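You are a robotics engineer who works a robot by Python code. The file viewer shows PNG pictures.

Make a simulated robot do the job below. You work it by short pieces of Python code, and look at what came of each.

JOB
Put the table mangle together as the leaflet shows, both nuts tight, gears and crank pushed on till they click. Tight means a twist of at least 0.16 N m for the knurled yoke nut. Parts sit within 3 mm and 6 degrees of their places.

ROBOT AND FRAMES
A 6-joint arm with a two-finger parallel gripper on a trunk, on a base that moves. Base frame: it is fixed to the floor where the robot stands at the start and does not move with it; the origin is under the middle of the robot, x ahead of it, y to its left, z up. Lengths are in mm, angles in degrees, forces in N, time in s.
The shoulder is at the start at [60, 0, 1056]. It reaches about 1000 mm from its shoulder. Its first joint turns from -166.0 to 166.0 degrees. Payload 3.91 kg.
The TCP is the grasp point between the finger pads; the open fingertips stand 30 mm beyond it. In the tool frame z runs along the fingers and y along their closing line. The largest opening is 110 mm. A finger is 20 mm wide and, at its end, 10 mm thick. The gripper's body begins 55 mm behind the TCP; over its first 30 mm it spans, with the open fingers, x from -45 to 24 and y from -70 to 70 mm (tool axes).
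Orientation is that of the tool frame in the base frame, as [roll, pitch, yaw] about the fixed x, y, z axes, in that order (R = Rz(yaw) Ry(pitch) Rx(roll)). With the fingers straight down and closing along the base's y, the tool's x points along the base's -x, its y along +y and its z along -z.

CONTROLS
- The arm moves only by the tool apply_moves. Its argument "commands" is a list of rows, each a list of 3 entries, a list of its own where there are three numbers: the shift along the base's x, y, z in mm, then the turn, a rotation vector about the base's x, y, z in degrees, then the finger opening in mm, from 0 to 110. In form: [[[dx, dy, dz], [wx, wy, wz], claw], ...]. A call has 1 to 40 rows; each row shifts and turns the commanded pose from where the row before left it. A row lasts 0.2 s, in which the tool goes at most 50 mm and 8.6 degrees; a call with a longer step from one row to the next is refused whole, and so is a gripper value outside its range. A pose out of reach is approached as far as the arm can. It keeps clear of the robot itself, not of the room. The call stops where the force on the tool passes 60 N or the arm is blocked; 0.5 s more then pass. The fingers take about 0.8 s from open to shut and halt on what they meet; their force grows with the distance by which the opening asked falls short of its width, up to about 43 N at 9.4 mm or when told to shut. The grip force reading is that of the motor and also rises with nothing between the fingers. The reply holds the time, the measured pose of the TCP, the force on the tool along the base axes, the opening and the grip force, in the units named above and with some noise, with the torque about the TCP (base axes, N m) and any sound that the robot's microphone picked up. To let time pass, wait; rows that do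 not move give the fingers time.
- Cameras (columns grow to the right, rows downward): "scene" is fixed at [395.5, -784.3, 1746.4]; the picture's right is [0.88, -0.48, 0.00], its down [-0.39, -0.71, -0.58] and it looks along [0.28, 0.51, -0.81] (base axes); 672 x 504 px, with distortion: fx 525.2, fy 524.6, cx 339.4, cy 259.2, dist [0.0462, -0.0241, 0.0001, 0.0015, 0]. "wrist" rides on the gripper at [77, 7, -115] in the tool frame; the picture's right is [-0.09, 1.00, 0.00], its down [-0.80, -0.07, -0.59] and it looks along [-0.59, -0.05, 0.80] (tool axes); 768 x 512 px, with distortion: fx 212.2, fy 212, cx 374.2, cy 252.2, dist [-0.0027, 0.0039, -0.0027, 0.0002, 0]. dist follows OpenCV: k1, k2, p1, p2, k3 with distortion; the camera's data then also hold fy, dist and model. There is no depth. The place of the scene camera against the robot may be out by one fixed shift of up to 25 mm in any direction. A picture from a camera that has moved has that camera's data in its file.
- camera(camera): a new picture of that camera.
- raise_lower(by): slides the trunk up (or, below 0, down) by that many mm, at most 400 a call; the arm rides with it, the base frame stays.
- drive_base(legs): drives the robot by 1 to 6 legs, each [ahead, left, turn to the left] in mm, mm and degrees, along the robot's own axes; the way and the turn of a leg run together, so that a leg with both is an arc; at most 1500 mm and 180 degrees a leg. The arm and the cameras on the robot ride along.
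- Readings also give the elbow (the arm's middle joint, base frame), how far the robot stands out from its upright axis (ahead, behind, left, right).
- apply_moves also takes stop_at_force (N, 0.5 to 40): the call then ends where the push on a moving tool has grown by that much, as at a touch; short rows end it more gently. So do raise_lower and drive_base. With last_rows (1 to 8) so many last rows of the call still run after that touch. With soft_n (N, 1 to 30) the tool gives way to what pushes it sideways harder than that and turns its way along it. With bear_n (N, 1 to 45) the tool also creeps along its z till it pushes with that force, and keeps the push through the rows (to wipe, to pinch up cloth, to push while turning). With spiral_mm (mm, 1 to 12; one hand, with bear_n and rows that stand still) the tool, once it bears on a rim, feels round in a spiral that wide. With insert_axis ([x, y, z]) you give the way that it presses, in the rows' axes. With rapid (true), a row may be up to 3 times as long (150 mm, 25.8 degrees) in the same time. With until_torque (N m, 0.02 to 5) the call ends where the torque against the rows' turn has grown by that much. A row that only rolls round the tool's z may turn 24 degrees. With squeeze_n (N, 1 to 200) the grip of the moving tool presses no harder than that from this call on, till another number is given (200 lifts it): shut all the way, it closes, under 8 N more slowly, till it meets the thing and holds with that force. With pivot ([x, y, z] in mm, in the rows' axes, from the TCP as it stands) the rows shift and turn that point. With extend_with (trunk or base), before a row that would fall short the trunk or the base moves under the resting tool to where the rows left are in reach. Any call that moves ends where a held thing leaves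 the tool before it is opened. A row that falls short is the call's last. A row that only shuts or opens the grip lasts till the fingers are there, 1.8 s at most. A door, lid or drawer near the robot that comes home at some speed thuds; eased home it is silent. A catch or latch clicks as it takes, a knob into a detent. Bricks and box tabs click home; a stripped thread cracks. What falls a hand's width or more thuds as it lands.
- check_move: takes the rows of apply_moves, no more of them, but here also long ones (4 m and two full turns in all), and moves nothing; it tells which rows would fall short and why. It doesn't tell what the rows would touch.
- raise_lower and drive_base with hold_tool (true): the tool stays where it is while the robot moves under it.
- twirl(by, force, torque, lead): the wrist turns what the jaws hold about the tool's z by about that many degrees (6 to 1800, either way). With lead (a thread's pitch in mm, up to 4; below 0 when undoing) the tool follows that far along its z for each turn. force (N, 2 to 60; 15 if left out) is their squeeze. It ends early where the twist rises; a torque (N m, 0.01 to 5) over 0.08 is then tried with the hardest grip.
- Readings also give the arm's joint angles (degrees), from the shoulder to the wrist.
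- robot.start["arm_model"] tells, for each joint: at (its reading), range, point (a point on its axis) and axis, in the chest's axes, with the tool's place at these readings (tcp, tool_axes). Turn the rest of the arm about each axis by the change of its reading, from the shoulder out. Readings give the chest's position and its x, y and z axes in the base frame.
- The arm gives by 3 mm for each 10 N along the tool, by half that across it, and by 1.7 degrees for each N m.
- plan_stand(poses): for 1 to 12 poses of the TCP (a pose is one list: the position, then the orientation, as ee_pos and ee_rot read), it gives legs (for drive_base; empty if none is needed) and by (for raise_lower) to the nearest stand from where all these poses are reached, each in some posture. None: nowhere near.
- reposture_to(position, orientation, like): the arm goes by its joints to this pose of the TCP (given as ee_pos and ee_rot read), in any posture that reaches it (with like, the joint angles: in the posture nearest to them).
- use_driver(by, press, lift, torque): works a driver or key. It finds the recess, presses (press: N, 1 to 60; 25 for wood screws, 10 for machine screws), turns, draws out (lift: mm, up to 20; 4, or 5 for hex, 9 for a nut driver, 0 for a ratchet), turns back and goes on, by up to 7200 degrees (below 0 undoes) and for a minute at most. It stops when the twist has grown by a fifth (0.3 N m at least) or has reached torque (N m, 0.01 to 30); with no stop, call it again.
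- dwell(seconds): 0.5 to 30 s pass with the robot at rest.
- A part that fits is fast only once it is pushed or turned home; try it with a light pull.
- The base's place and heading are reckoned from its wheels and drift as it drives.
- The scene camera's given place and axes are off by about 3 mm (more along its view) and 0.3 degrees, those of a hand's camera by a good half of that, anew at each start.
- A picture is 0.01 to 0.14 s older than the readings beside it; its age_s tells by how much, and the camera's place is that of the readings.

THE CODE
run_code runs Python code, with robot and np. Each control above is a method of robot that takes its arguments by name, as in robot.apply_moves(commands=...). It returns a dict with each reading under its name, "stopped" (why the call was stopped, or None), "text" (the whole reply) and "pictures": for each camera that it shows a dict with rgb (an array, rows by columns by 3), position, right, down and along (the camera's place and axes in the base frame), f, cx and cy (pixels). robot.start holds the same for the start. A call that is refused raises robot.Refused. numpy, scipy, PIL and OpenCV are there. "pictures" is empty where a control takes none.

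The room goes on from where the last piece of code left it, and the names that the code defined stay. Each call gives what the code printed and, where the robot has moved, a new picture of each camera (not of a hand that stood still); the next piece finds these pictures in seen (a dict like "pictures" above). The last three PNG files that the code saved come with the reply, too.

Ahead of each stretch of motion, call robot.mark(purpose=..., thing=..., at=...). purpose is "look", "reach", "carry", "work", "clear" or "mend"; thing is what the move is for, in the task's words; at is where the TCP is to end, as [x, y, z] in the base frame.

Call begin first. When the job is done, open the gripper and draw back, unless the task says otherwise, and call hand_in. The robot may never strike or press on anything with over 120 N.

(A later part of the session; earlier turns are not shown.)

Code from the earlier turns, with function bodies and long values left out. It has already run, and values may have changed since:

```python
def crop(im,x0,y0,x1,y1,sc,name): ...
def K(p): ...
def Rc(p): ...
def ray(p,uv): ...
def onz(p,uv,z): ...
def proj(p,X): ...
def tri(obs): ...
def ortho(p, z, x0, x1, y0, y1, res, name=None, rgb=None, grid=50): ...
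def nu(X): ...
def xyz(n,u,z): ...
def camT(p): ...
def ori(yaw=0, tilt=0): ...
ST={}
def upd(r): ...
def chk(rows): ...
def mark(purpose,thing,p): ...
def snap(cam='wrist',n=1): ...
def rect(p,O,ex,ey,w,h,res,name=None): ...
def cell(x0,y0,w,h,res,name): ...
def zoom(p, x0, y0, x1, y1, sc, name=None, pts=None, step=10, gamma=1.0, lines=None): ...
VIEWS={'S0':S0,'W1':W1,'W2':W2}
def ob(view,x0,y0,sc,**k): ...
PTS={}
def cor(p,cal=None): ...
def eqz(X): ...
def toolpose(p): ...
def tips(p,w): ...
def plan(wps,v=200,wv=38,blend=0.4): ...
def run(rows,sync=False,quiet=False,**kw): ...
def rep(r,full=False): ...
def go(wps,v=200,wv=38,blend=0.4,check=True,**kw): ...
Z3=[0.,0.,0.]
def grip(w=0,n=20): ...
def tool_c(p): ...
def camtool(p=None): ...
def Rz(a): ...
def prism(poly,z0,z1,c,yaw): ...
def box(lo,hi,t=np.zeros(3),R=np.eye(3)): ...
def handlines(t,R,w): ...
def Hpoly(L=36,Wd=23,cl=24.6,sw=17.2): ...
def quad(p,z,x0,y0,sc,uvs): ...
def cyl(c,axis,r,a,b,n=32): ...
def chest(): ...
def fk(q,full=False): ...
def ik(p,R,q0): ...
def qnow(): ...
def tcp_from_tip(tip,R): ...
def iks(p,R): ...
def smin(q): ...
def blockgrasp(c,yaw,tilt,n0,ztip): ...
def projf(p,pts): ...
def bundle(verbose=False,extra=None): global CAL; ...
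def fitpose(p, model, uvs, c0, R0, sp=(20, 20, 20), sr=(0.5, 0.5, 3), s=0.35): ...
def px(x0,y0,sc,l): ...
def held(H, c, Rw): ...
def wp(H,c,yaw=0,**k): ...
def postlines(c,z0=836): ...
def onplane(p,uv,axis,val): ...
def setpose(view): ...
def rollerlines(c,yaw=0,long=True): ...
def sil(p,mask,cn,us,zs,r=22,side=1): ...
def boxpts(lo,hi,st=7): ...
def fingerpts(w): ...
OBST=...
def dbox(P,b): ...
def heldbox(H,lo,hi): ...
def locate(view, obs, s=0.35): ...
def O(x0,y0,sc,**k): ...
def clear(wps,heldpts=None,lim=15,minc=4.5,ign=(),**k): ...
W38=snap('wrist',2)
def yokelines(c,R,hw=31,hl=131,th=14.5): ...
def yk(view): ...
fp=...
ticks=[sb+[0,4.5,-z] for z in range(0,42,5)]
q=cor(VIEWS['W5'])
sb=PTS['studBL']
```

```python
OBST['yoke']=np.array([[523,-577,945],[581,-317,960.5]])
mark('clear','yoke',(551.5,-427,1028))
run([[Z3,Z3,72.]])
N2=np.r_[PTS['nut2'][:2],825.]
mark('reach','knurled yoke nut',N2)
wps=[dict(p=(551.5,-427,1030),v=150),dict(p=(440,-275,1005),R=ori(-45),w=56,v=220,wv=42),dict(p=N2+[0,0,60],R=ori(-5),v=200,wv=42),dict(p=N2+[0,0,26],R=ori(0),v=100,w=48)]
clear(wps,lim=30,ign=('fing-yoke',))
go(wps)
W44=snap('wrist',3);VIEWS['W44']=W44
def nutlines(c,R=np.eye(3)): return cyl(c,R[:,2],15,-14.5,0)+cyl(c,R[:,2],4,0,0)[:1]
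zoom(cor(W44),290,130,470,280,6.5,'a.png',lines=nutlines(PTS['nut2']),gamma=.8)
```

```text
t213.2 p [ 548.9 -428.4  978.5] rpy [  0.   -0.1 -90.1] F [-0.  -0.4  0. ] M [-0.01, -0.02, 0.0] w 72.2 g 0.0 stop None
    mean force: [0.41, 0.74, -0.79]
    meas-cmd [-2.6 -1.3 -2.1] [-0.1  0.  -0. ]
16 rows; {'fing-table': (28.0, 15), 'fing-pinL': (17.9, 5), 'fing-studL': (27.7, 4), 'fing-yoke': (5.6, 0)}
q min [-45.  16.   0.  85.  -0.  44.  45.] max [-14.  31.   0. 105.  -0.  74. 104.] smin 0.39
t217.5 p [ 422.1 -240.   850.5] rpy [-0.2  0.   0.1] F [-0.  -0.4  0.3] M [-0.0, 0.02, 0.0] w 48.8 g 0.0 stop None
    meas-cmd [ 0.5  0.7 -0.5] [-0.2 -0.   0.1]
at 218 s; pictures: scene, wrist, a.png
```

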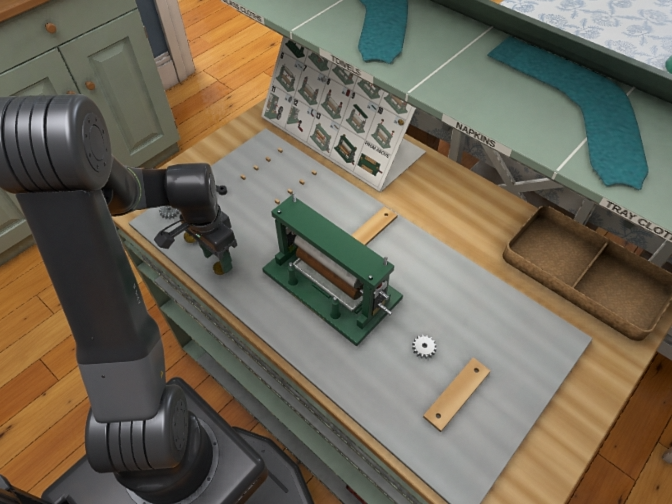

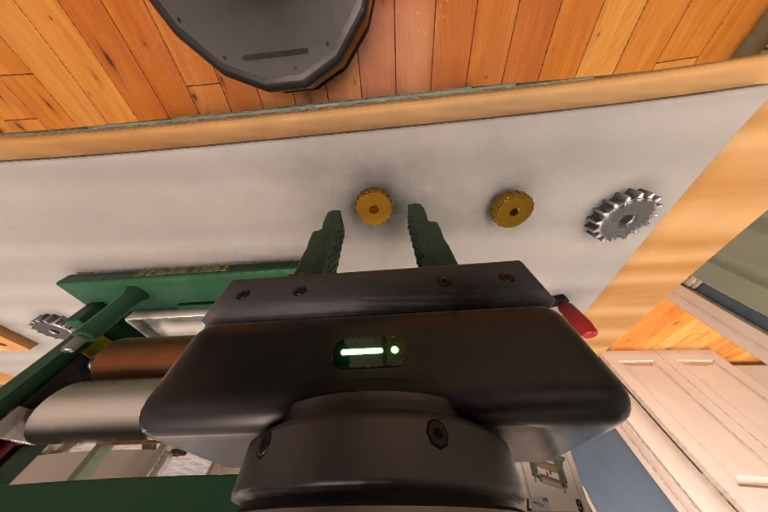

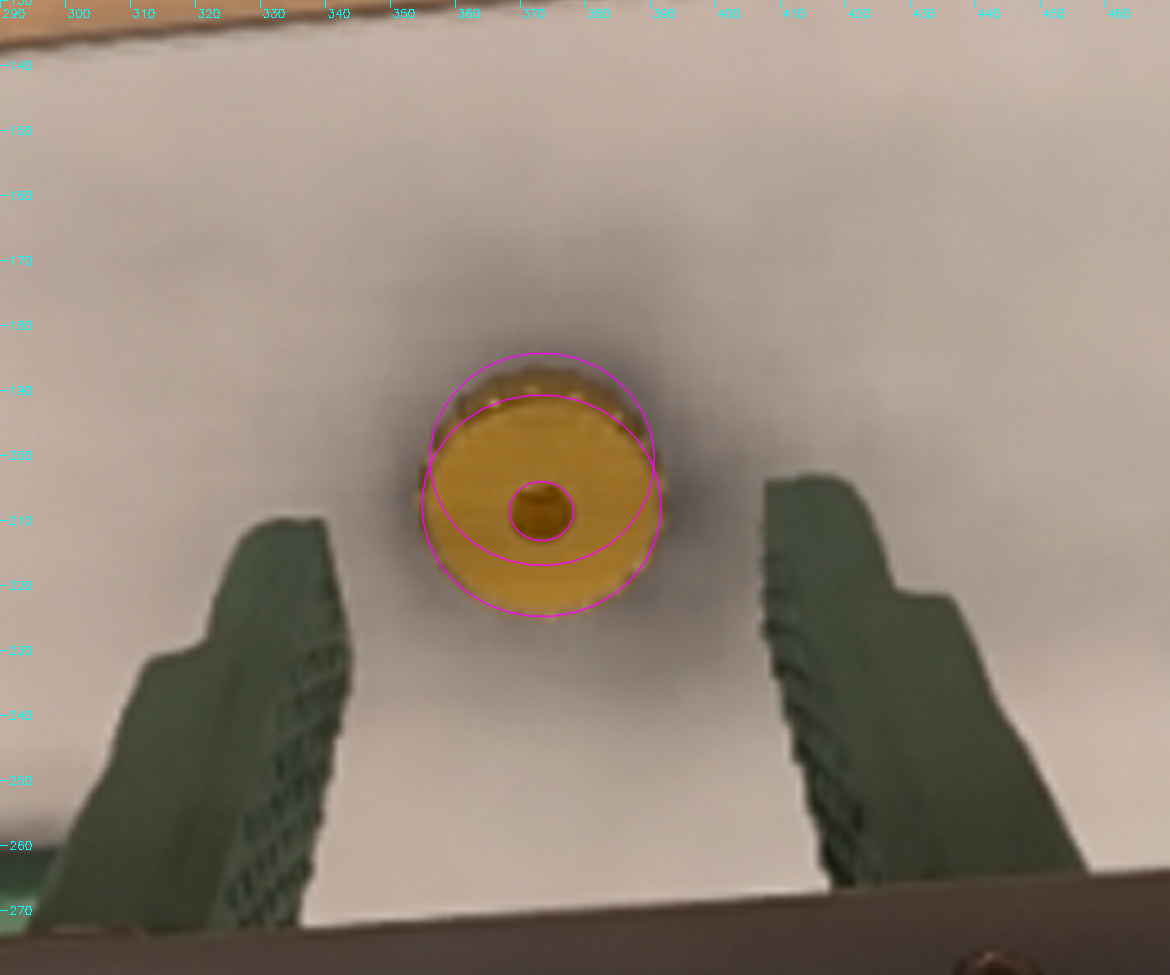

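```python
go([dict(p=N2+[0.3,0,1],w=42)],v=60,blend=.2)
grip(0,30)
W45=snap('wrist',3);VIEWS['W45']=W45
p,R=toolpose(W45);print(p,R.T@(PTS['nut2']-p))
zoom(cor(W45),310,160,440,270,9,'a.png',lines=nutlines(PTS['nut2']),gamma=.8)
zoom(cor(W45),480,170,720,280,5,'b.png',pts=[PTS['nut1'],PTS['gear1']],gamma=.7)
```

```text
t218.9 p [ 422.1 -238.7  826.9] rpy [-0.3  0.   0.1] F [-0.3  0.4  0. ] M [0.02, -0.01, -0.02] w 42.5 g 0.0 stop None
    meas-cmd [0.2 2.  0.9] [-0.2 -0.   0.1]
t220.9 p [ 421.9 -241.7  826.9] rpy [-0.1  0.1  0.1] F [ 0.1 -0.3 -0.4] M [-0.04, -0.02, 0.01] w 29.5 g 24.7 stop None
    mean force: [-0.29, -0.03, -0.33]
    meas-cmd [-0.1 -1.7  0.6] [0.1 0.1 0. ]
[ 422.  -240.7  827.4] [ 0.3  0.1 19.3]
at 221 s; pictures: scene, wrist, a.png, b.png
```

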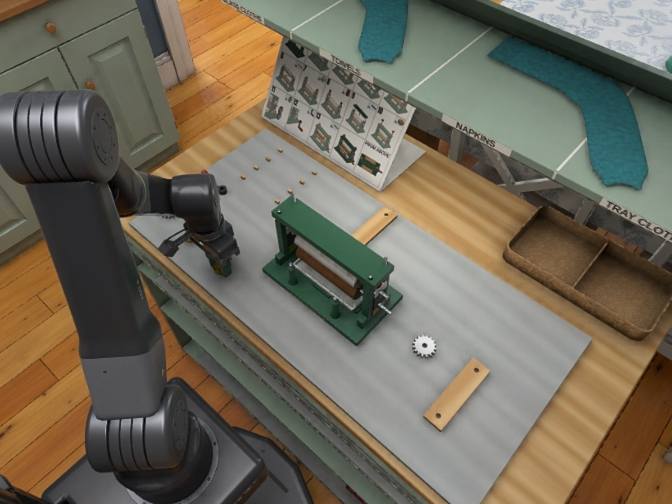

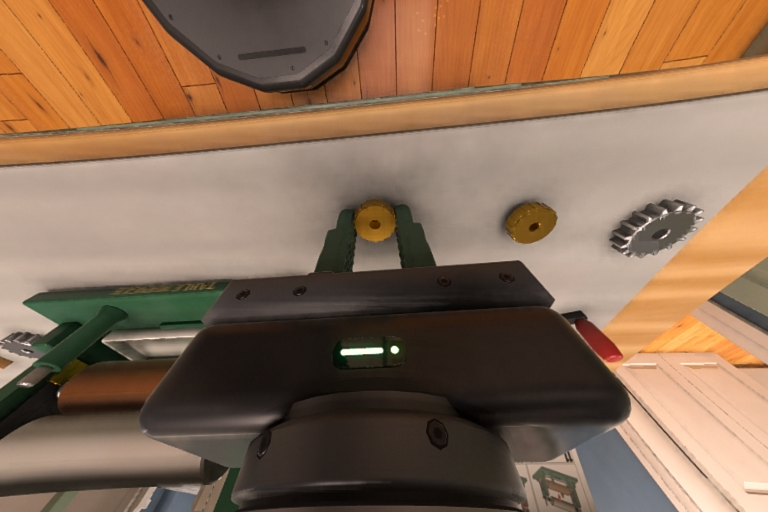

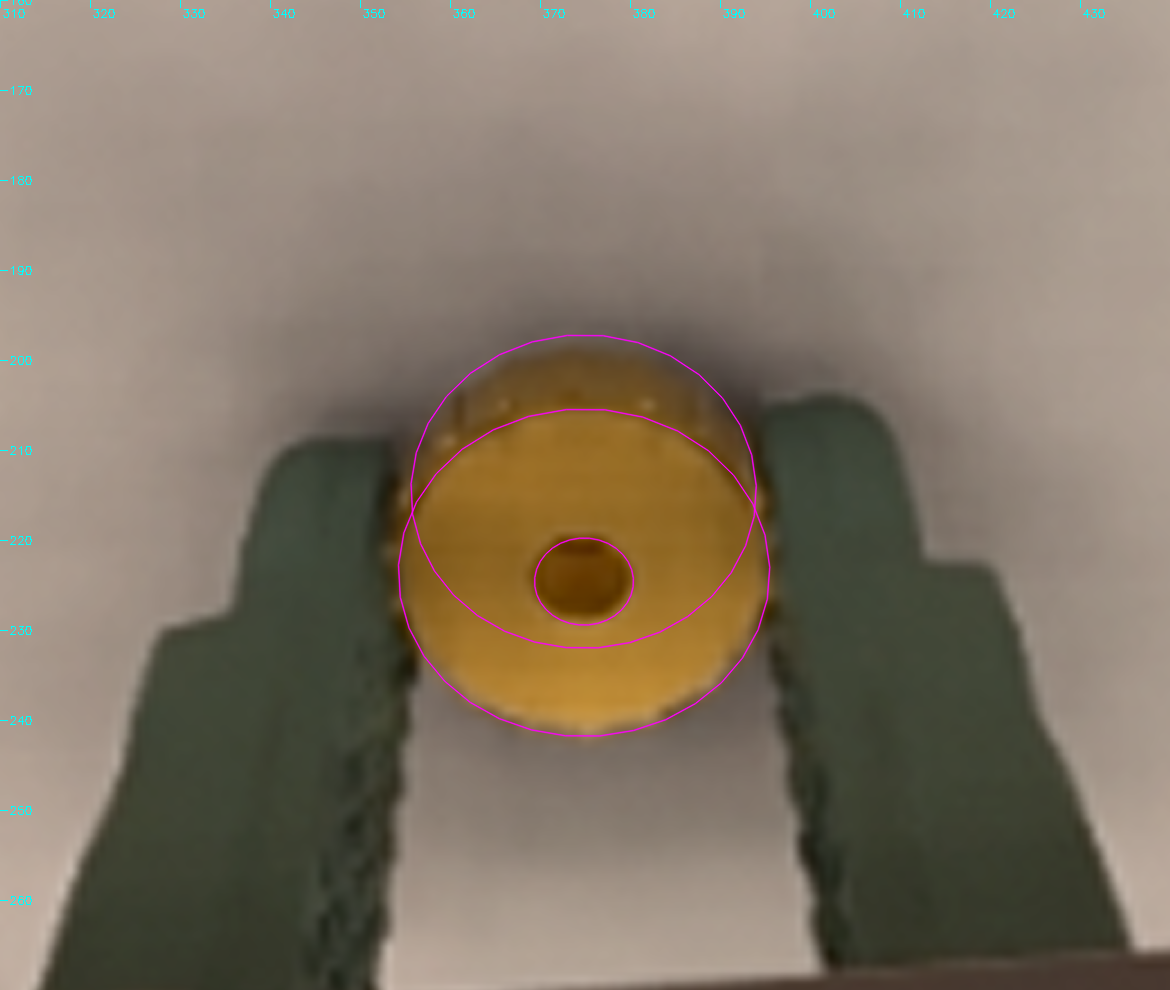

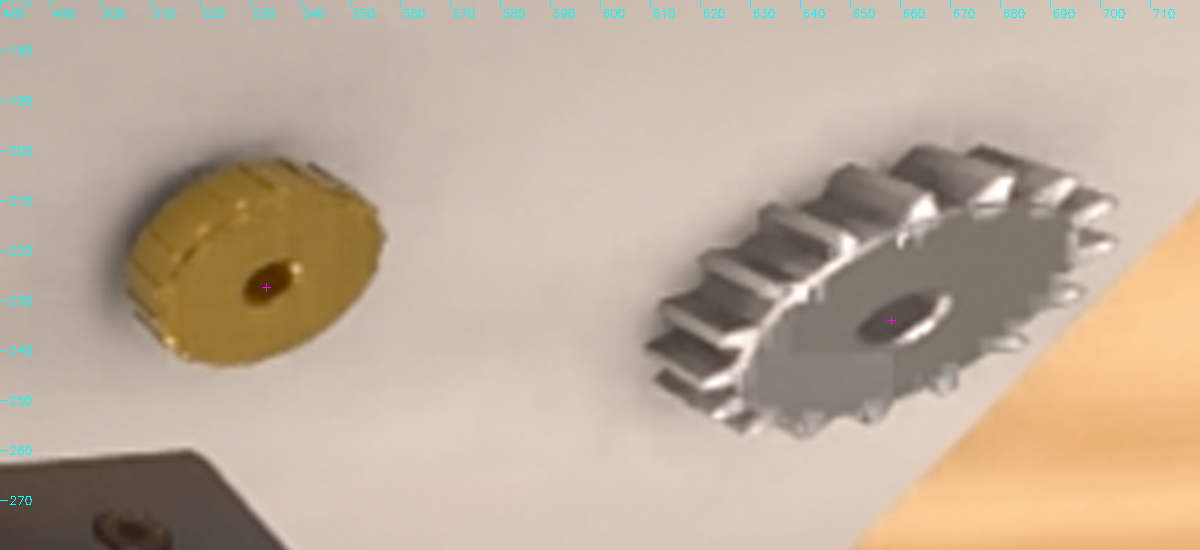

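```python
HN=np.array([0.6,0,19.3]);NP=HN+boxpts((-15,-15,0),(15,15,15),5)
T=np.r_[PTS['studBL'][:2]+[0.6,0],1022.]
mark('carry','knurled yoke nut',T-[0,0,10])
wps=[dict(d=(0,0,50),v=140),dict(p=(470,-272,1025),v=230),dict(p=T+[-12,6,18],v=200),dict(p=T,v=70)]
clear(wps,NP,lim=30,ign=('fing-table',))
go(wps)
W46=snap('wrist',3);VIEWS['W46']=W46
YT=np.array([552.1,-447,960.]);YR=Rz(-0.15)
p,R=toolpose(W46);print(p,p+R@HN-PTS['studBL'])
zoom(cor(W46),230,70,470,280,5,'a.png',lines=yokelines(YT,YR,29,130)+nutlines(p+R@HN),pts=fp,gamma=.8)
```

```text
12 rows; {'fing-table': (5.7, 0), 'fing-studL': (15.4, 11), 'held-table': (1.5, 0), 'held-studL': (5.7, 11), 'held-yoke': (27.2, 11)}
q min [-45.  19.   0.  77.  -0.  41.  24.] max [-24.  33.   0. 106.  -0.  78.  45.] smin 0.38
t224.4 p [ 571.7 -330.7 1022.1] rpy [-0.1  0.1  0.1] F [-0.1  0.3 -0.7] M [0.0, 0.01, -0.03] w 29.5 g 24.0 stop None
    meas-cmd [-2.1  1.5  0.1] [0.  0.1 0. ]
[ 572.  -332.  1022.7] [-1.8  0.2 21.8]
at 224 s; pictures: scene, wrist, a.png
```

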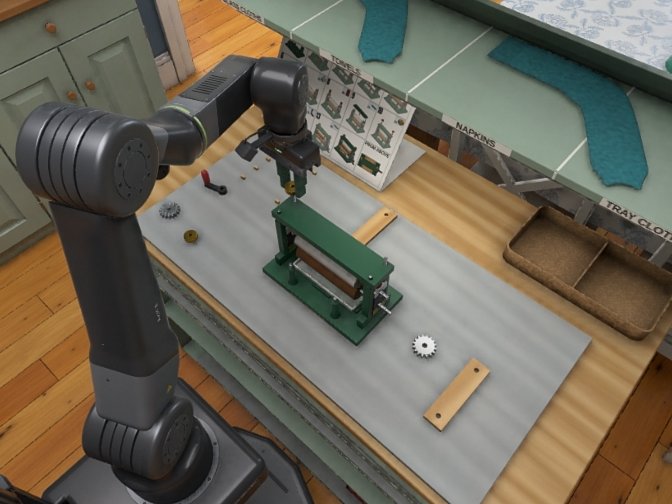

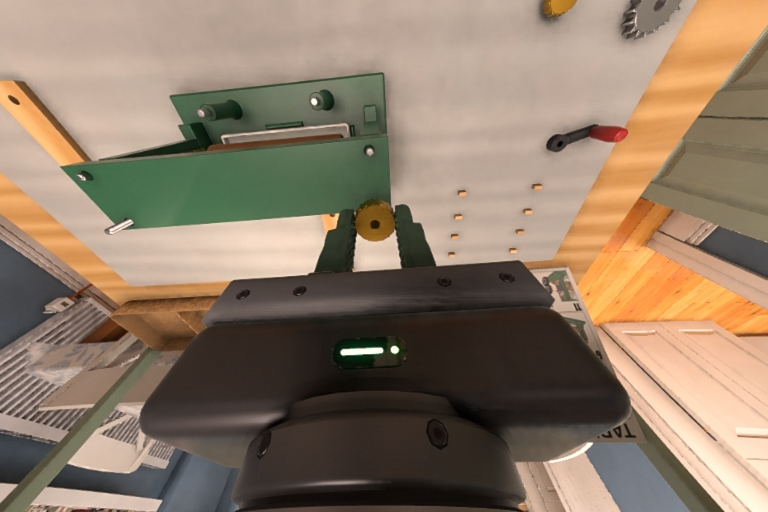

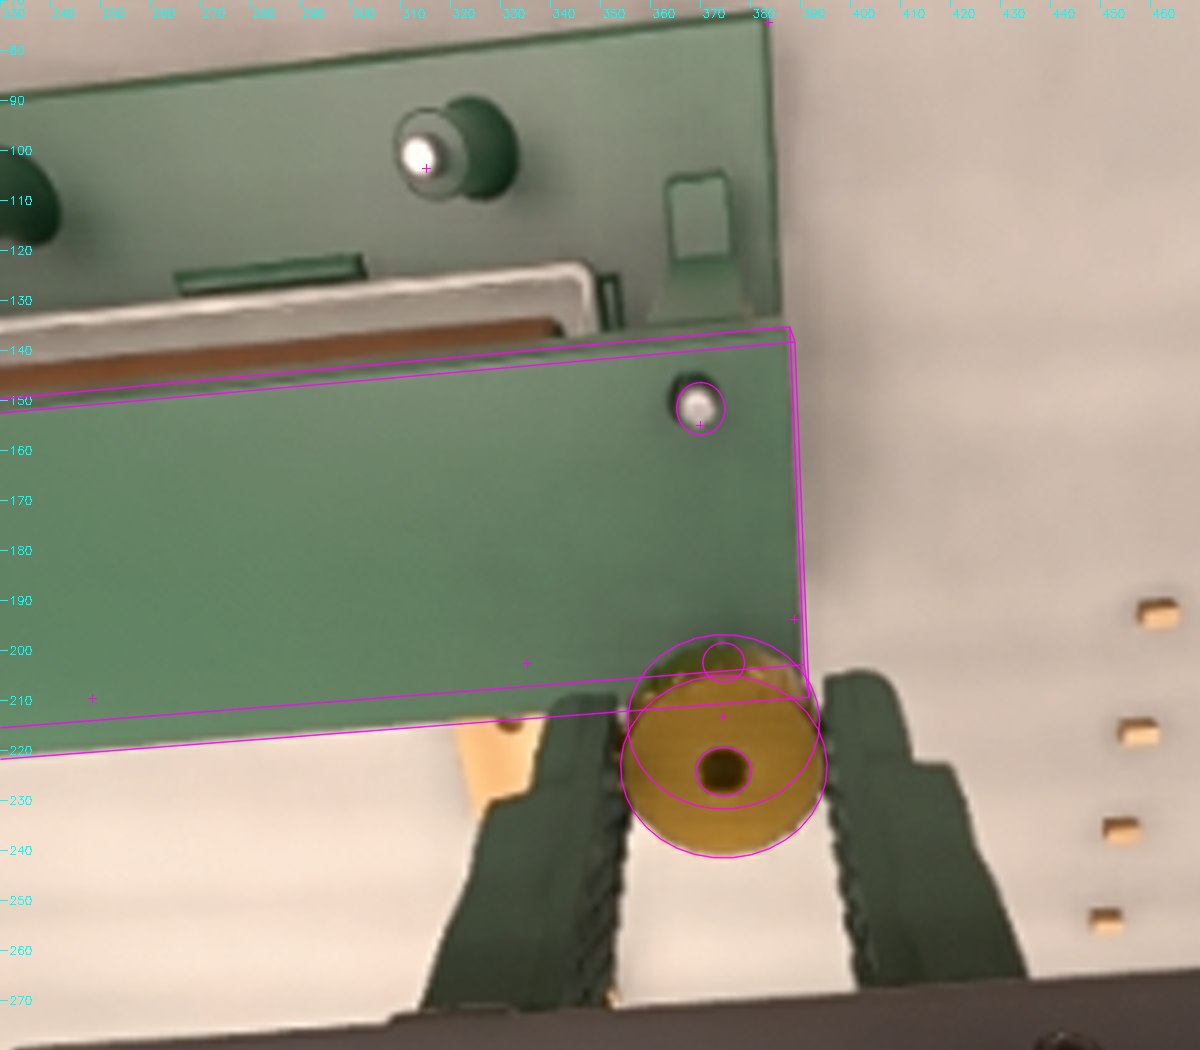

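```python
zoom(cor(W46),0,70,240,250,5,'a.png',lines=yokelines(YT,YR,29,130),pts=fp+[PTS['b2F']],gamma=.8)
zoom(cor(W46),520,0,700,170,6,'b.png',pts=[PTS[k] for k in('nut1','gear1','crank')],gamma=.7)
S11=snap('scene',6)
zoom(cor(S11),250,170,420,350,6,'c.png',lines=yokelines(YT,YR,29,130)+nutlines(p+R@HN),pts=fp,gamma=.7)
```

```text
at 224 s; pictures: a.png, b.png, c.png
```

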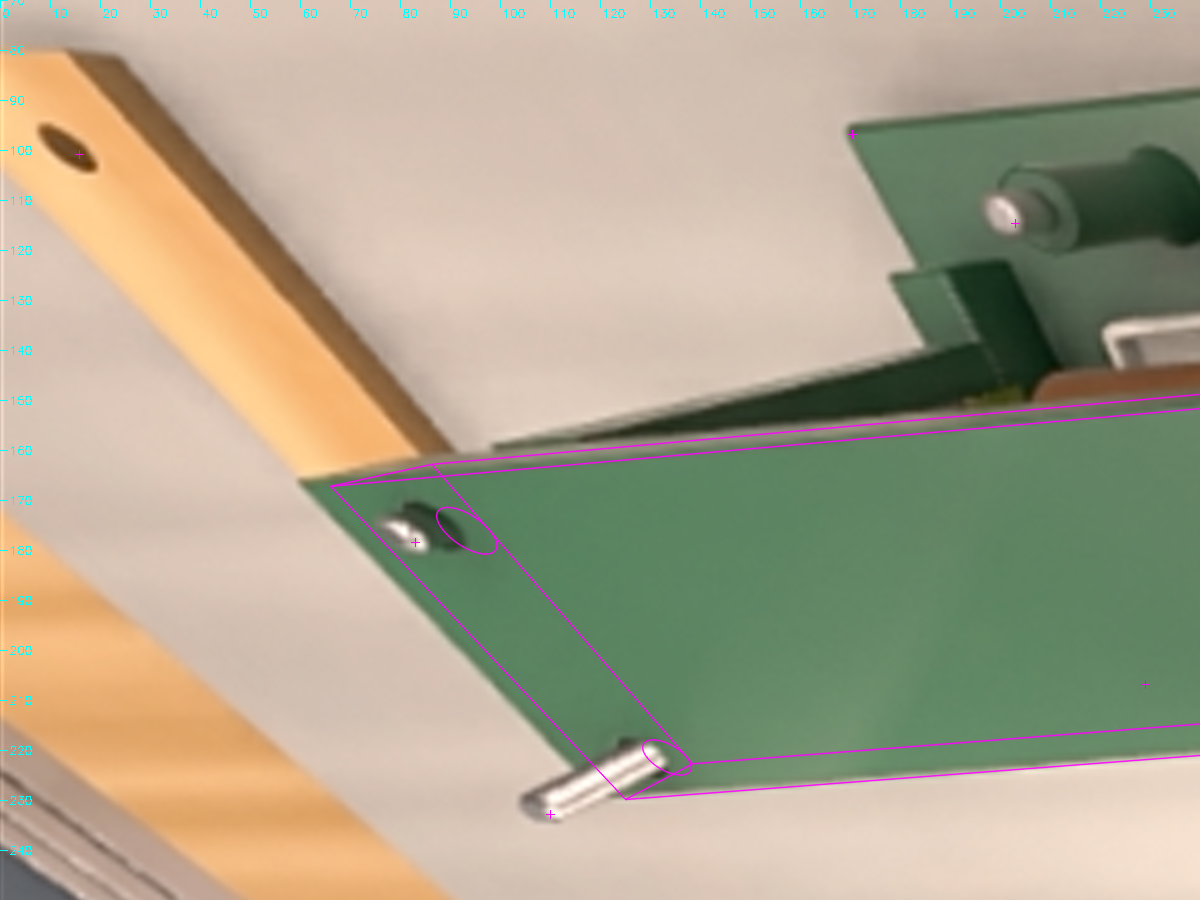

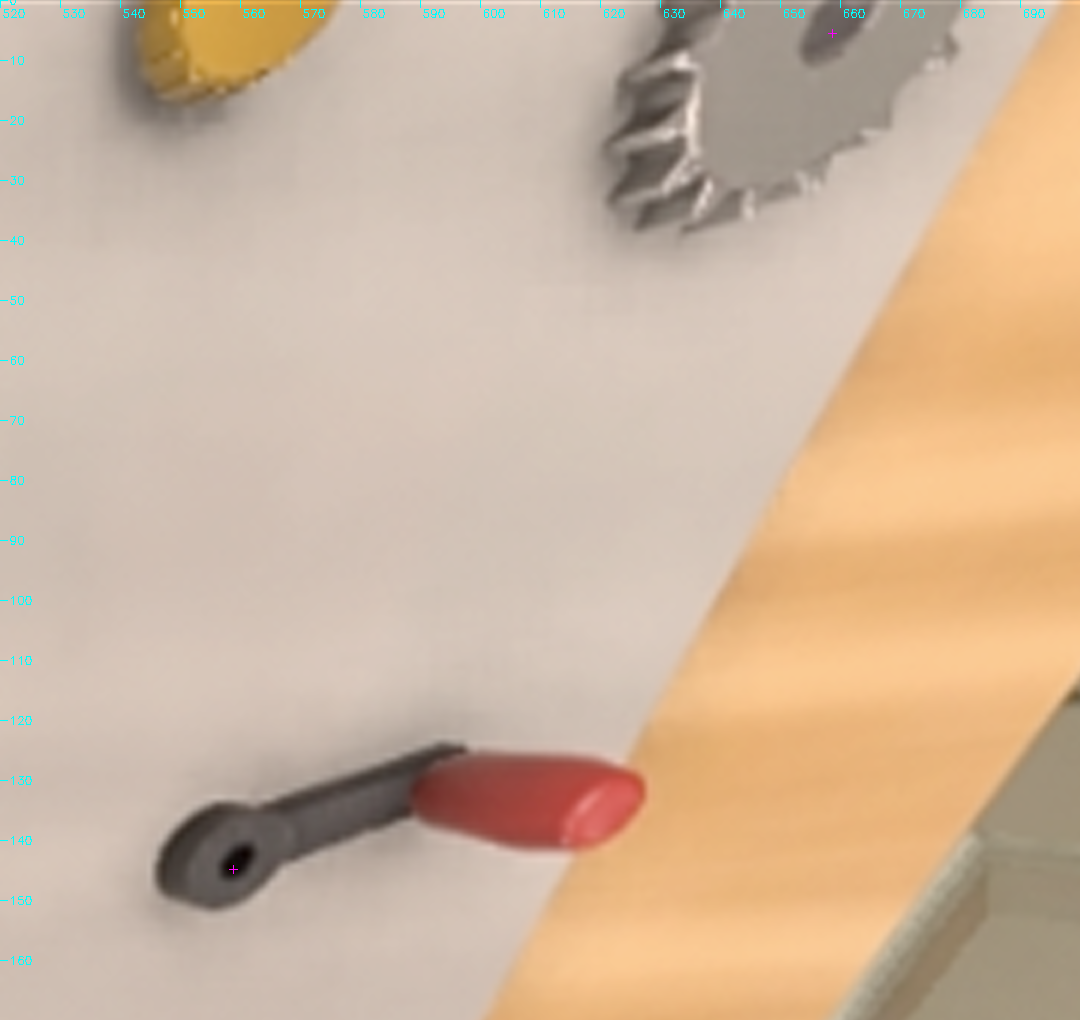

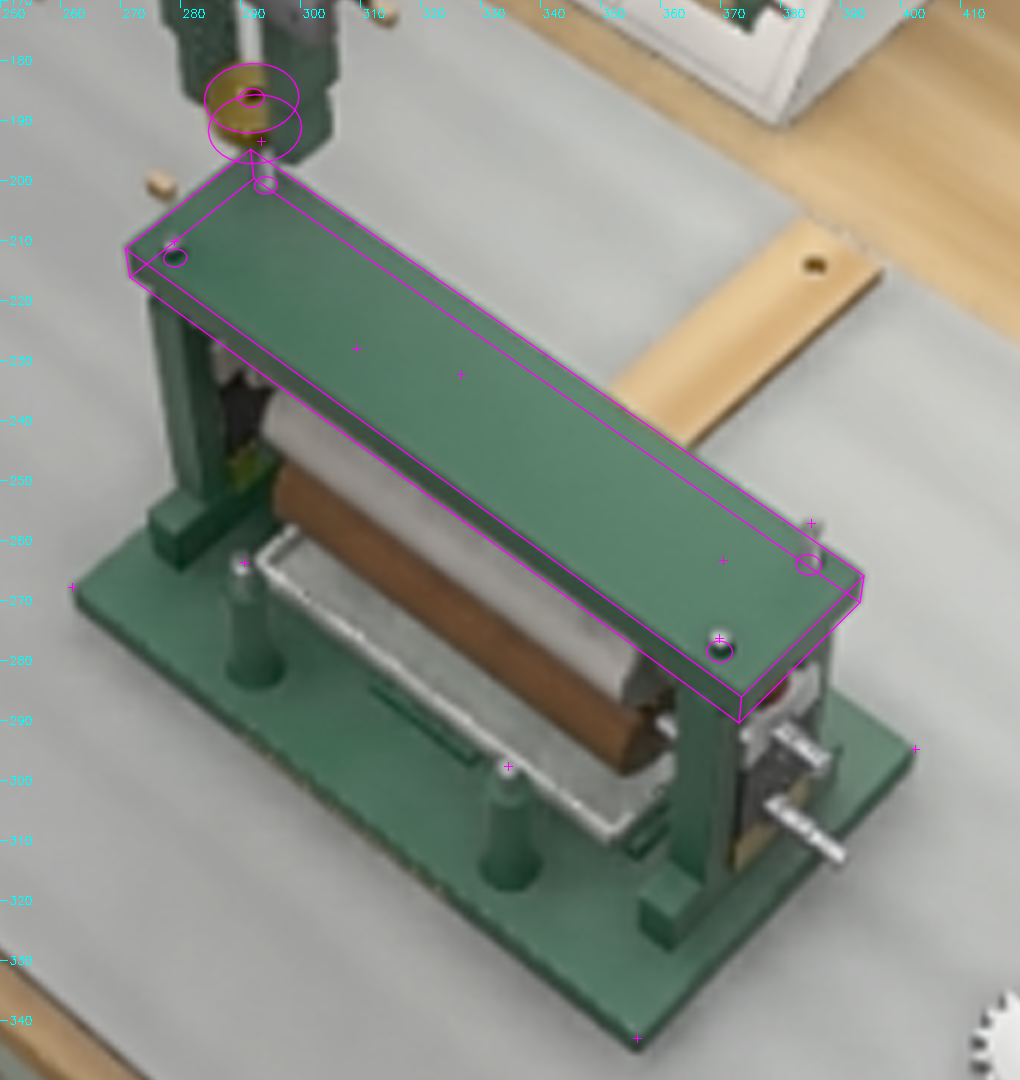

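```python
o46=dict(**O(230,70,5,pinFL=(697,407),pegFL=(418,156),baseFL=(766,13)),**O(0,70,5,b2F=(68,148),baseFR=(847,126),pegFR=(1002,214),pinFR=(402,535),studBR=(537,806)),**O(520,0,6,crank=(237,861)))
locate(W46,o46)
p,R=tool_c(W46);print(p,p+R@HN-PTS['studBL'])
for nm,uv,u0 in(('hFR',(87,175.2),-561.8),('cFR',(59.6,166),-577)):
    print(nm,onplane(cor(W46),uv,np.array([0,u0,0.]),np.array([0,1.,0])) if False else [np.round(onz(cor(W46),uv,z),1).tolist() for z in(959,960,961,962)])
print(onz(cor(W46),(369,150),960))
```

```text
dv [1.94, 0.44, -0.21, 0.01, -0.03, 0.06] res [1.  0.6 0.3 0.1 0.5 1.  0.7 0.3 0.4]
[ 574.  -331.6 1022.5] [ 0.1  0.6 21.5]
hFR [[531.5, -566.9, 959.0], [531.3, -565.6, 960.0], [531.1, -564.2, 961.0], [530.9, -562.9, 962.0]]
cFR [[523.3, -581.6, 959.0], [523.2, -580.2, 960.0], [523.0, -578.8, 961.0], [522.9, -577.4, 962.0]]
[ 532.  -332.2  960. ]
at 224 s; pictures: none, as the robot has not moved
```

```python
z0=ST['p'][2]
go([dict(d=(0,-0.4,-4),v=15),dict(d=(0,0,-24),v=12)],blend=.2,stop_at_force=5)
W47=snap('wrist',3);VIEWS['W47']=W47
p,R=toolpose(W47);print(p,p+R@HN-PTS['studBL'])
zoom(cor(W47),230,70,470,280,5,'a.png',lines=nutlines(p+R@HN),pts=fp,gamma=.8)
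```

```text
t227.1 p [ 573.8 -332.2 1001.6] rpy [-0.1  0.1  0.1] F [-1.1 -0.  -1. ] M [0.04, -0.04, -0.01] w 29.5 g 24.0 stop stopped in row 11: the force on the tool changed by as much as was asked; the commanded pose now lies on the row's line, as far along as the tool got
    stopped in row 11: the force on the tool changed by as much as was asked; the commanded pose now lies on the row's line, as far along as the tool got
    meas-cmd [ 0.8 -0.1  7.6] [0. 0. 0.]
[ 574.2 -332.2 1003.1] [ 0.4 -0.1  2.2]
at 227 s; pictures: scene, wrist, a.png
```

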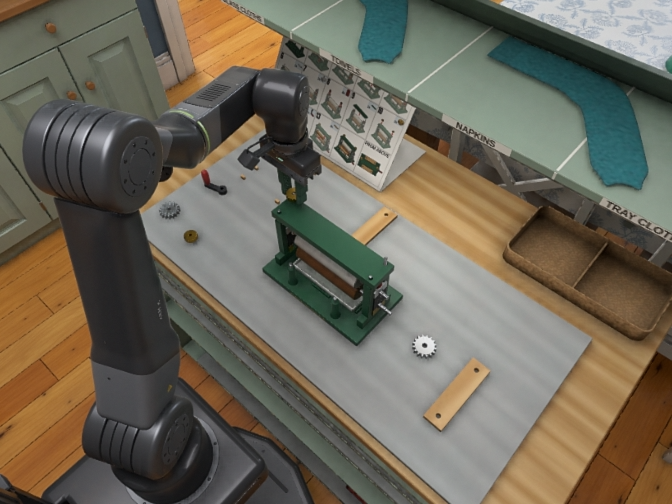

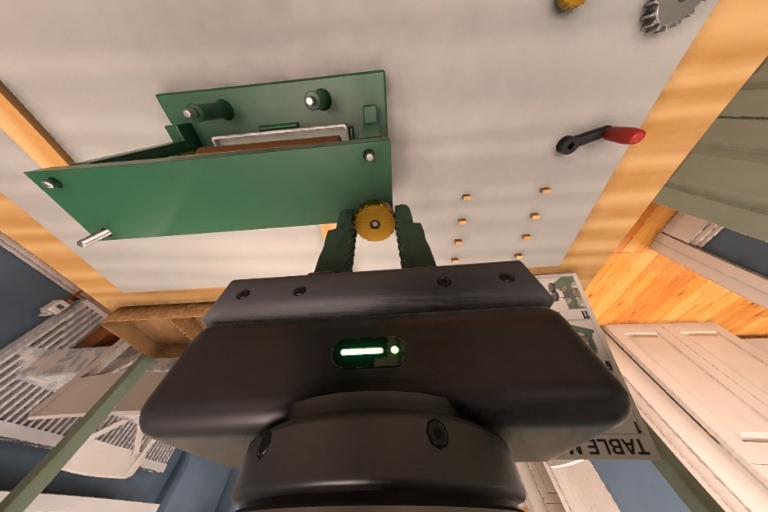

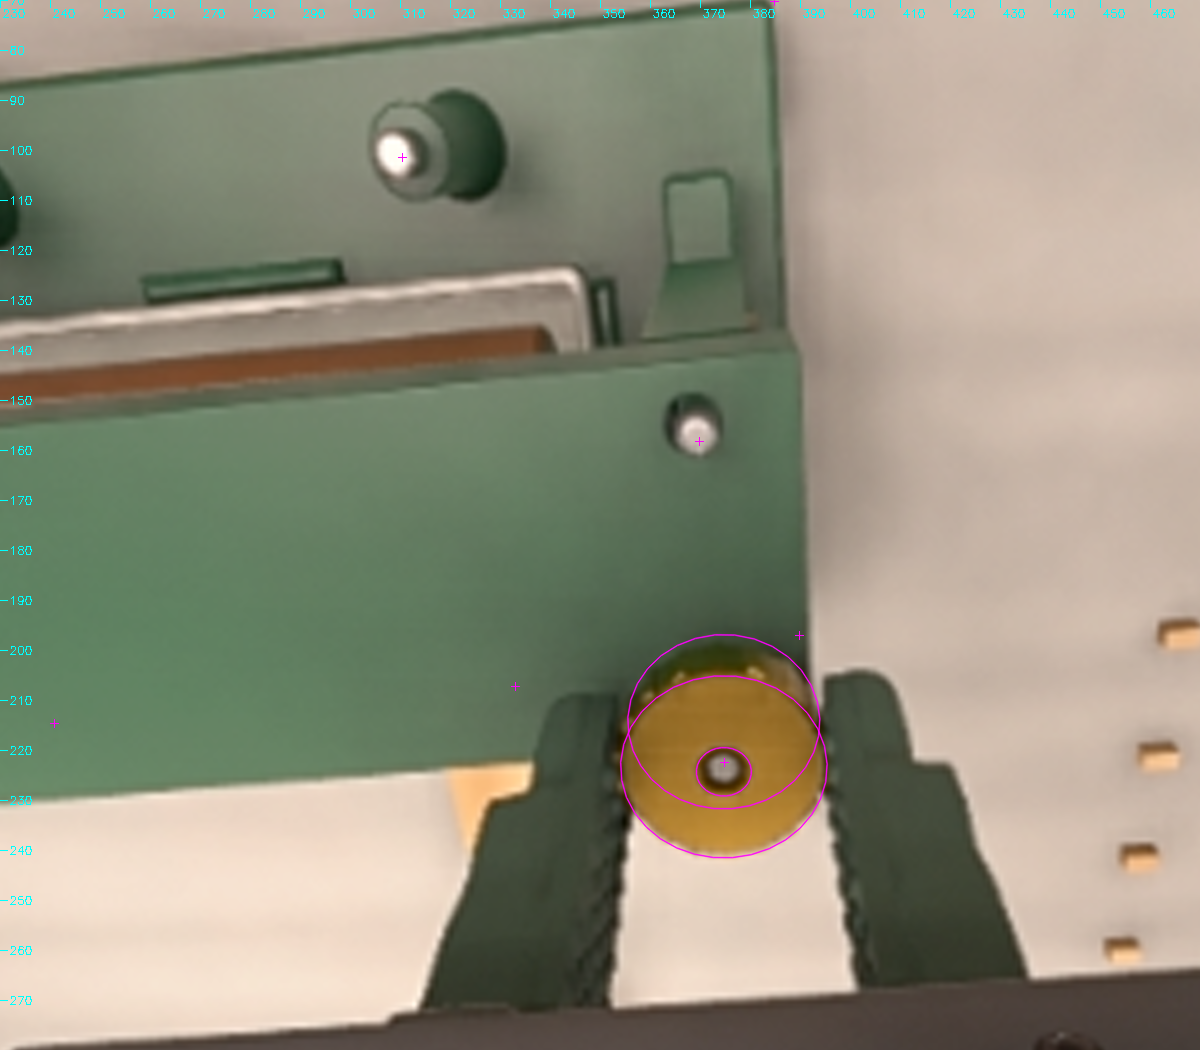

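```python
def tw(**k):
    r=robot.twirl(**k);upd(r);ST['cp']=ST['p'].copy();ST['cR']=ST['R'];ST['cw']=ST['w'];rep(r);print(r['text']);return r
mark('work','knurled yoke nut',ST['p']-[0,0,5])
r=tw(by=1800,force=15,torque=0.24,lead=1.0)
W48=snap('wrist',3);VIEWS['W48']=W48
zoom(cor(W48),270,120,470,280,6,'a.png',pts=fp,gamma=.8)
```

```text
t288.3 p [ 572.7 -331.4 1000.4] rpy [  -0.5   -0.5 -121.2] F [-0.1 -0.2 -0.9] M [-0.04, -0.04, -0.01] w 45.3 g 0.1 stop None
    mean force: [-0.35, 0.03, -0.19]
    fingers rolled: 1020.0
    strokes: 7
t: 288.3
ee_pos: [650.5, -121.2, 1000.4]
ee_rot: [-179.5, 0.5, 78.3]
wrist_force: [0.0, -0.2, -0.9]
mean force: [-0.35, 0.03, -0.19]
moment: [-0.02, -0.05, -0.01]
width: 45.3
grasp_force: 0.1
joint angles: [-24.2, 28.1, 0.0, 78.8, 0.1, 73.5, 145.4]
elbow: [365.1, -304.4, 1359.3]
trunk travel left (down, up): [-371.0, 169.0]
robot x, y, heading: [197.5, -427.2, 19.5]
stands out: [603.0, 280.0, 280.0, 280.0]
chest position: [196.9, -431.4, 955.0]
chest axes: [[0.9428, 0.3334, -0.001], [-0.3334, 0.9428, -0.0006], [0.0007, 0.0008, 1.0]]
fingers rolled: 1020.0
strokes: 7
at 288 s; pictures: scene, wrist, a.png
```

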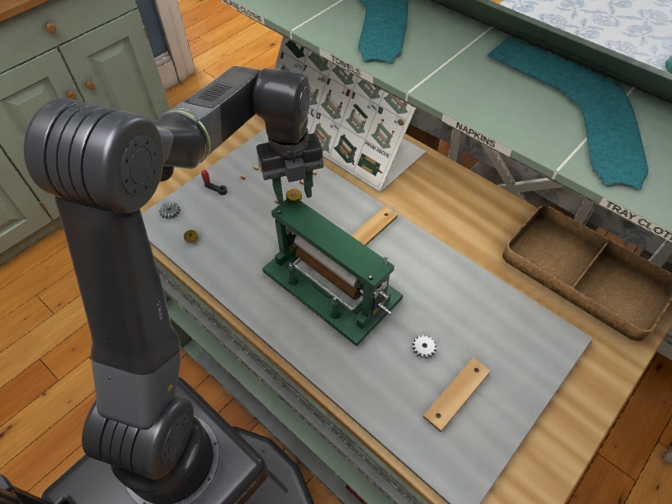

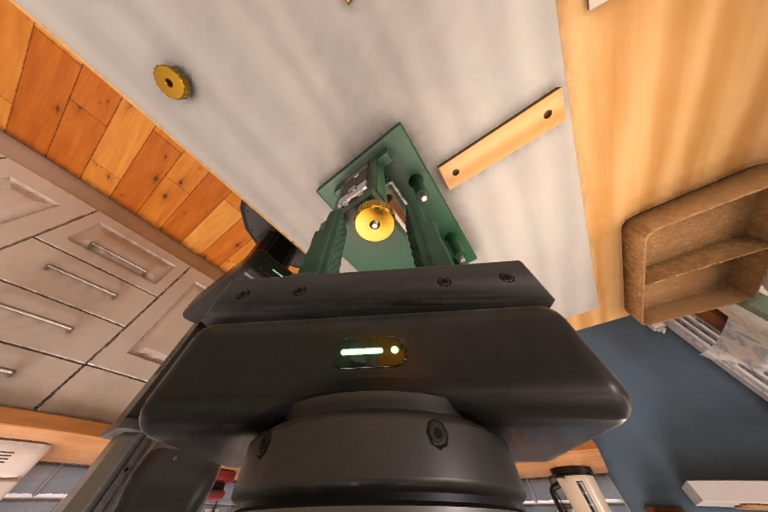

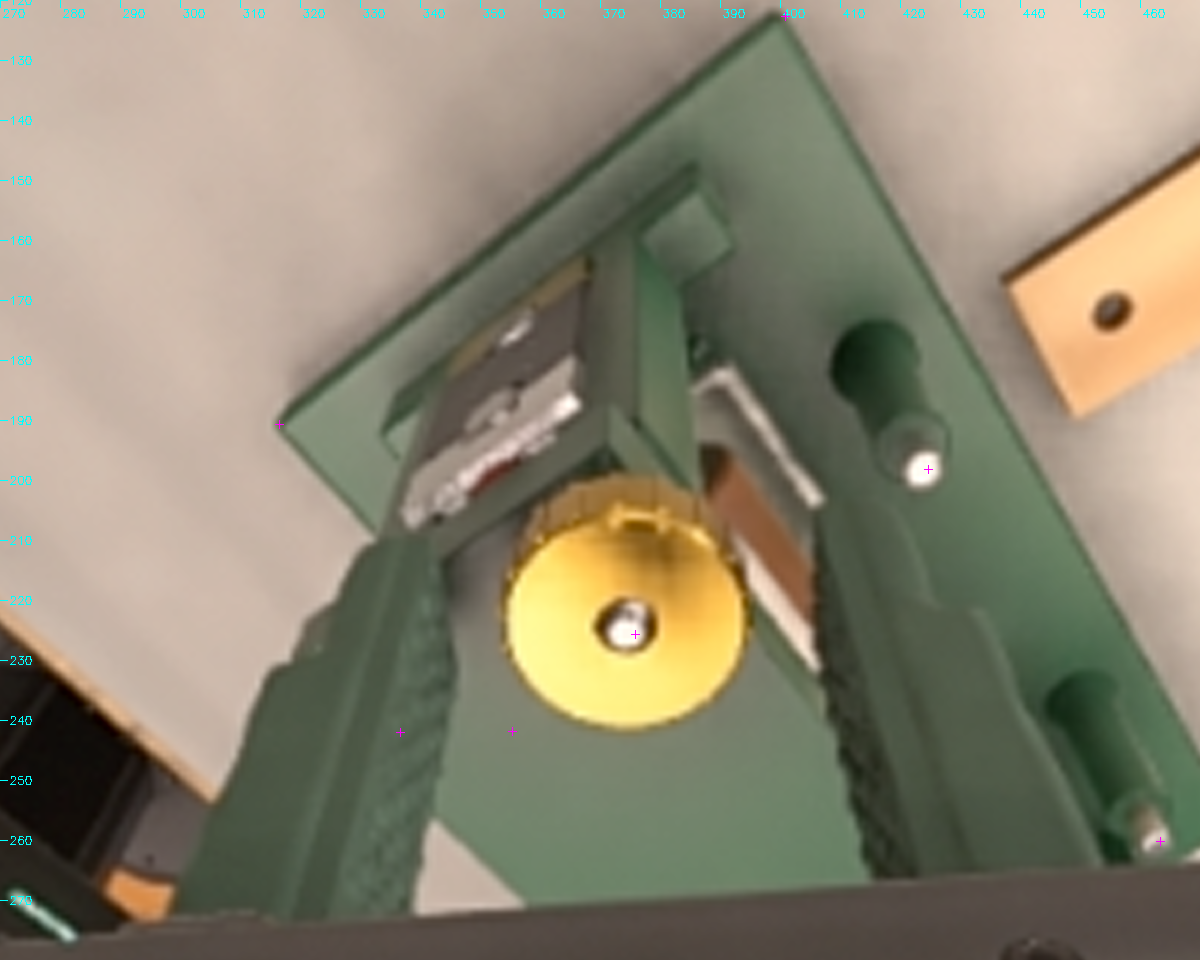

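```python
print([k for k in r.keys()])
r=tw(by=1800,force=15,torque=0.24,lead=1.0)
W49=snap('wrist',3);VIEWS['W49']=W49
zoom(cor(W49),270,120,470,280,6,'a.png',pts=fp,gamma=.8)
```

```text
['stopped', 'text', 't', 'ee_pos', 'ee_rot', 'wrist_force', 'mean force', 'moment', 'width', 'grasp_force', 'joint angles', 'elbow', 'trunk travel left (down, up)', 'robot x, y, heading', 'stands out', 'chest position', 'chest axes', 'fingers rolled', 'strokes', 'pictures']
t356.0 p [ 571.6 -330.9 1002.7] rpy [-0.2  1.  37.8] F [-0.6 -0.2  0.6] M [0.01, -0.03, 0.0] w 46.0 g 0.1 stop the twist at the wrist rose to the torque asked for
    mean force: [-0.16, 0.23, -0.23]
    fingers rolled: 620.0
    strokes: 7
    stopped: the twist at the wrist rose to the torque asked for
t: 356.0
ee_pos: [649.3, -121.1, 1002.7]
ee_rot: [-179.8, -1.0, -122.7]
wrist_force: [-0.5, -0.4, 0.6]
mean force: [-0.16, 0.23, -0.23]
moment: [0.02, -0.03, 0.0]
width: 46.0
grasp_force: 0.1
joint angles: [-24.4, 28.2, 0.0, 78.7, -0.4, 74.0, -13.5]
elbow: [367.0, -301.8, 1355.2]
trunk travel left (down, up): [-371.0, 169.0]
robot x, y, heading: [197.4, -427.2, 19.5]
stands out: [586.0, 280.0, 280.0, 280.0]
chest position: [196.9, -431.4, 955.0]
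chest axes: [[0.9428, 0.3334, -0.0009], [-0.3334, 0.9428, -0.0006], [0.0007, 0.0008, 1.0]]
fingers rolled: 620.0
strokes: 7
stopped: the twist at the wrist rose to the torque asked for
at 356 s; pictures: scene, wrist, a.png
```

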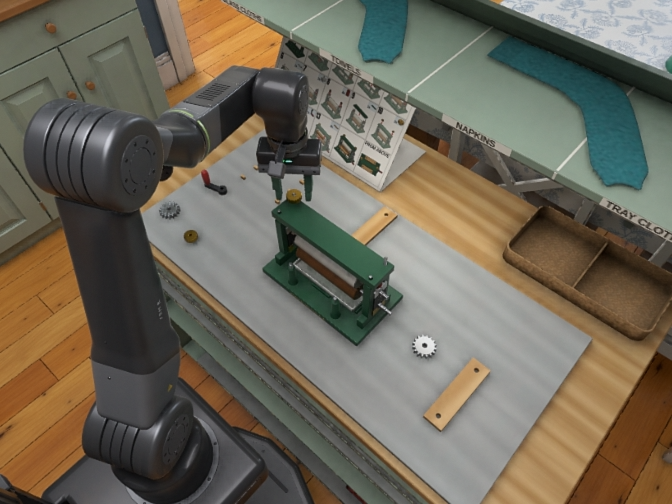

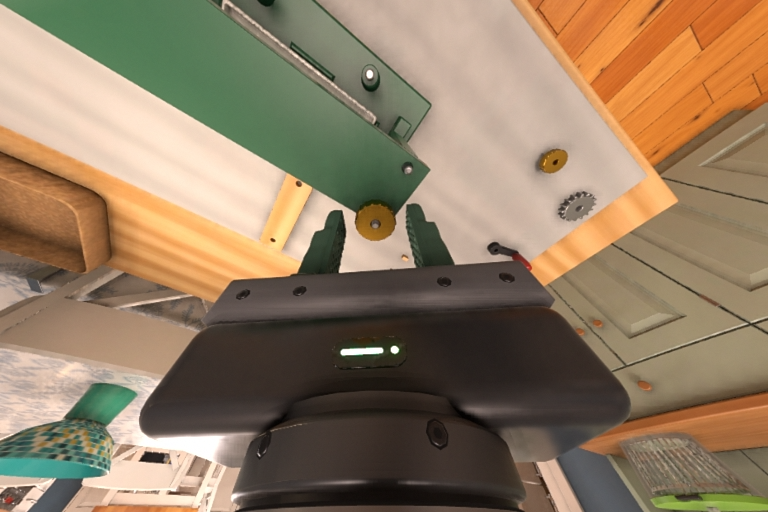

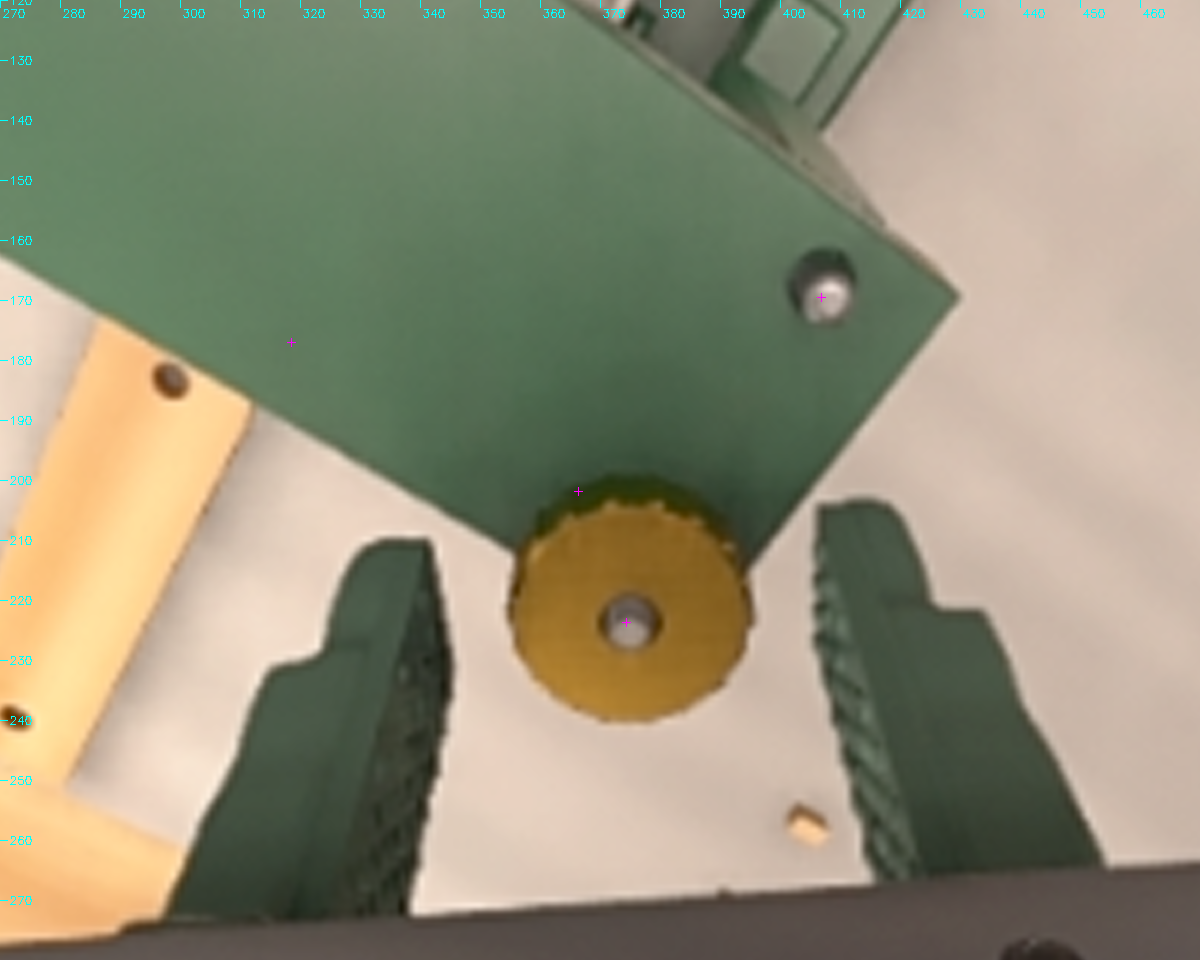

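```python
OBST['nutL']=np.array([[558,-347,960],[588,-317,982]])
N1=np.r_[PTS['nut1'][:2],825.]
mark('clear','knurled yoke nut',ST['p']+[0,0,30])
wps=[dict(d=(0,0,36),v=130),dict(p=(470,-190,1010),R=ori(28),v=220),dict(p=N1+[0,0,62],R=ori(20),v=220),dict(p=N1+[0,0,26],v=100,w=48)]
clear(wps,lim=30,ign=('fing-nutL',))
mark('reach','knurled yoke nut',N1)
go(wps)
W50=snap('wrist',3);VIEWS['W50']=W50
zoom(cor(W50),290,130,470,280,6.5,'a.png',lines=nutlines(PTS['nut1']),gamma=.8)
S12=snap('scene',8)
zoom(cor(S12),265,175,325,235,16,'b.png',gamma=.7,pts=[PTS['studBL'],PTS['pinFL']])
```

```text
13 rows; {'fing-table': (28.0, 12), 'fing-pinL': (19.6, 0), 'fing-studL': (16.0, 1), 'fing-yoke': (14.3, 0), 'fing-nutL': (1.3, 0)}
q min [-54.  24.   0.  76.  -0.  51. -13.] max [-25.  39.   0.  90.  -0.  78.  34.] smin 0.45
t359.5 p [ 433.5 -128.2  851.1] rpy [ 0.  -0.2 20.3] F [ 0.3 -0.3  0. ] M [-0.01, 0.0, 0.04] w 53.2 g 0.0 stop None
    meas-cmd [-1.3 -3.3  0.1] [ 0.1 -0.2  0.3]
at 360 s; pictures: scene, wrist, a.png, b.png
```

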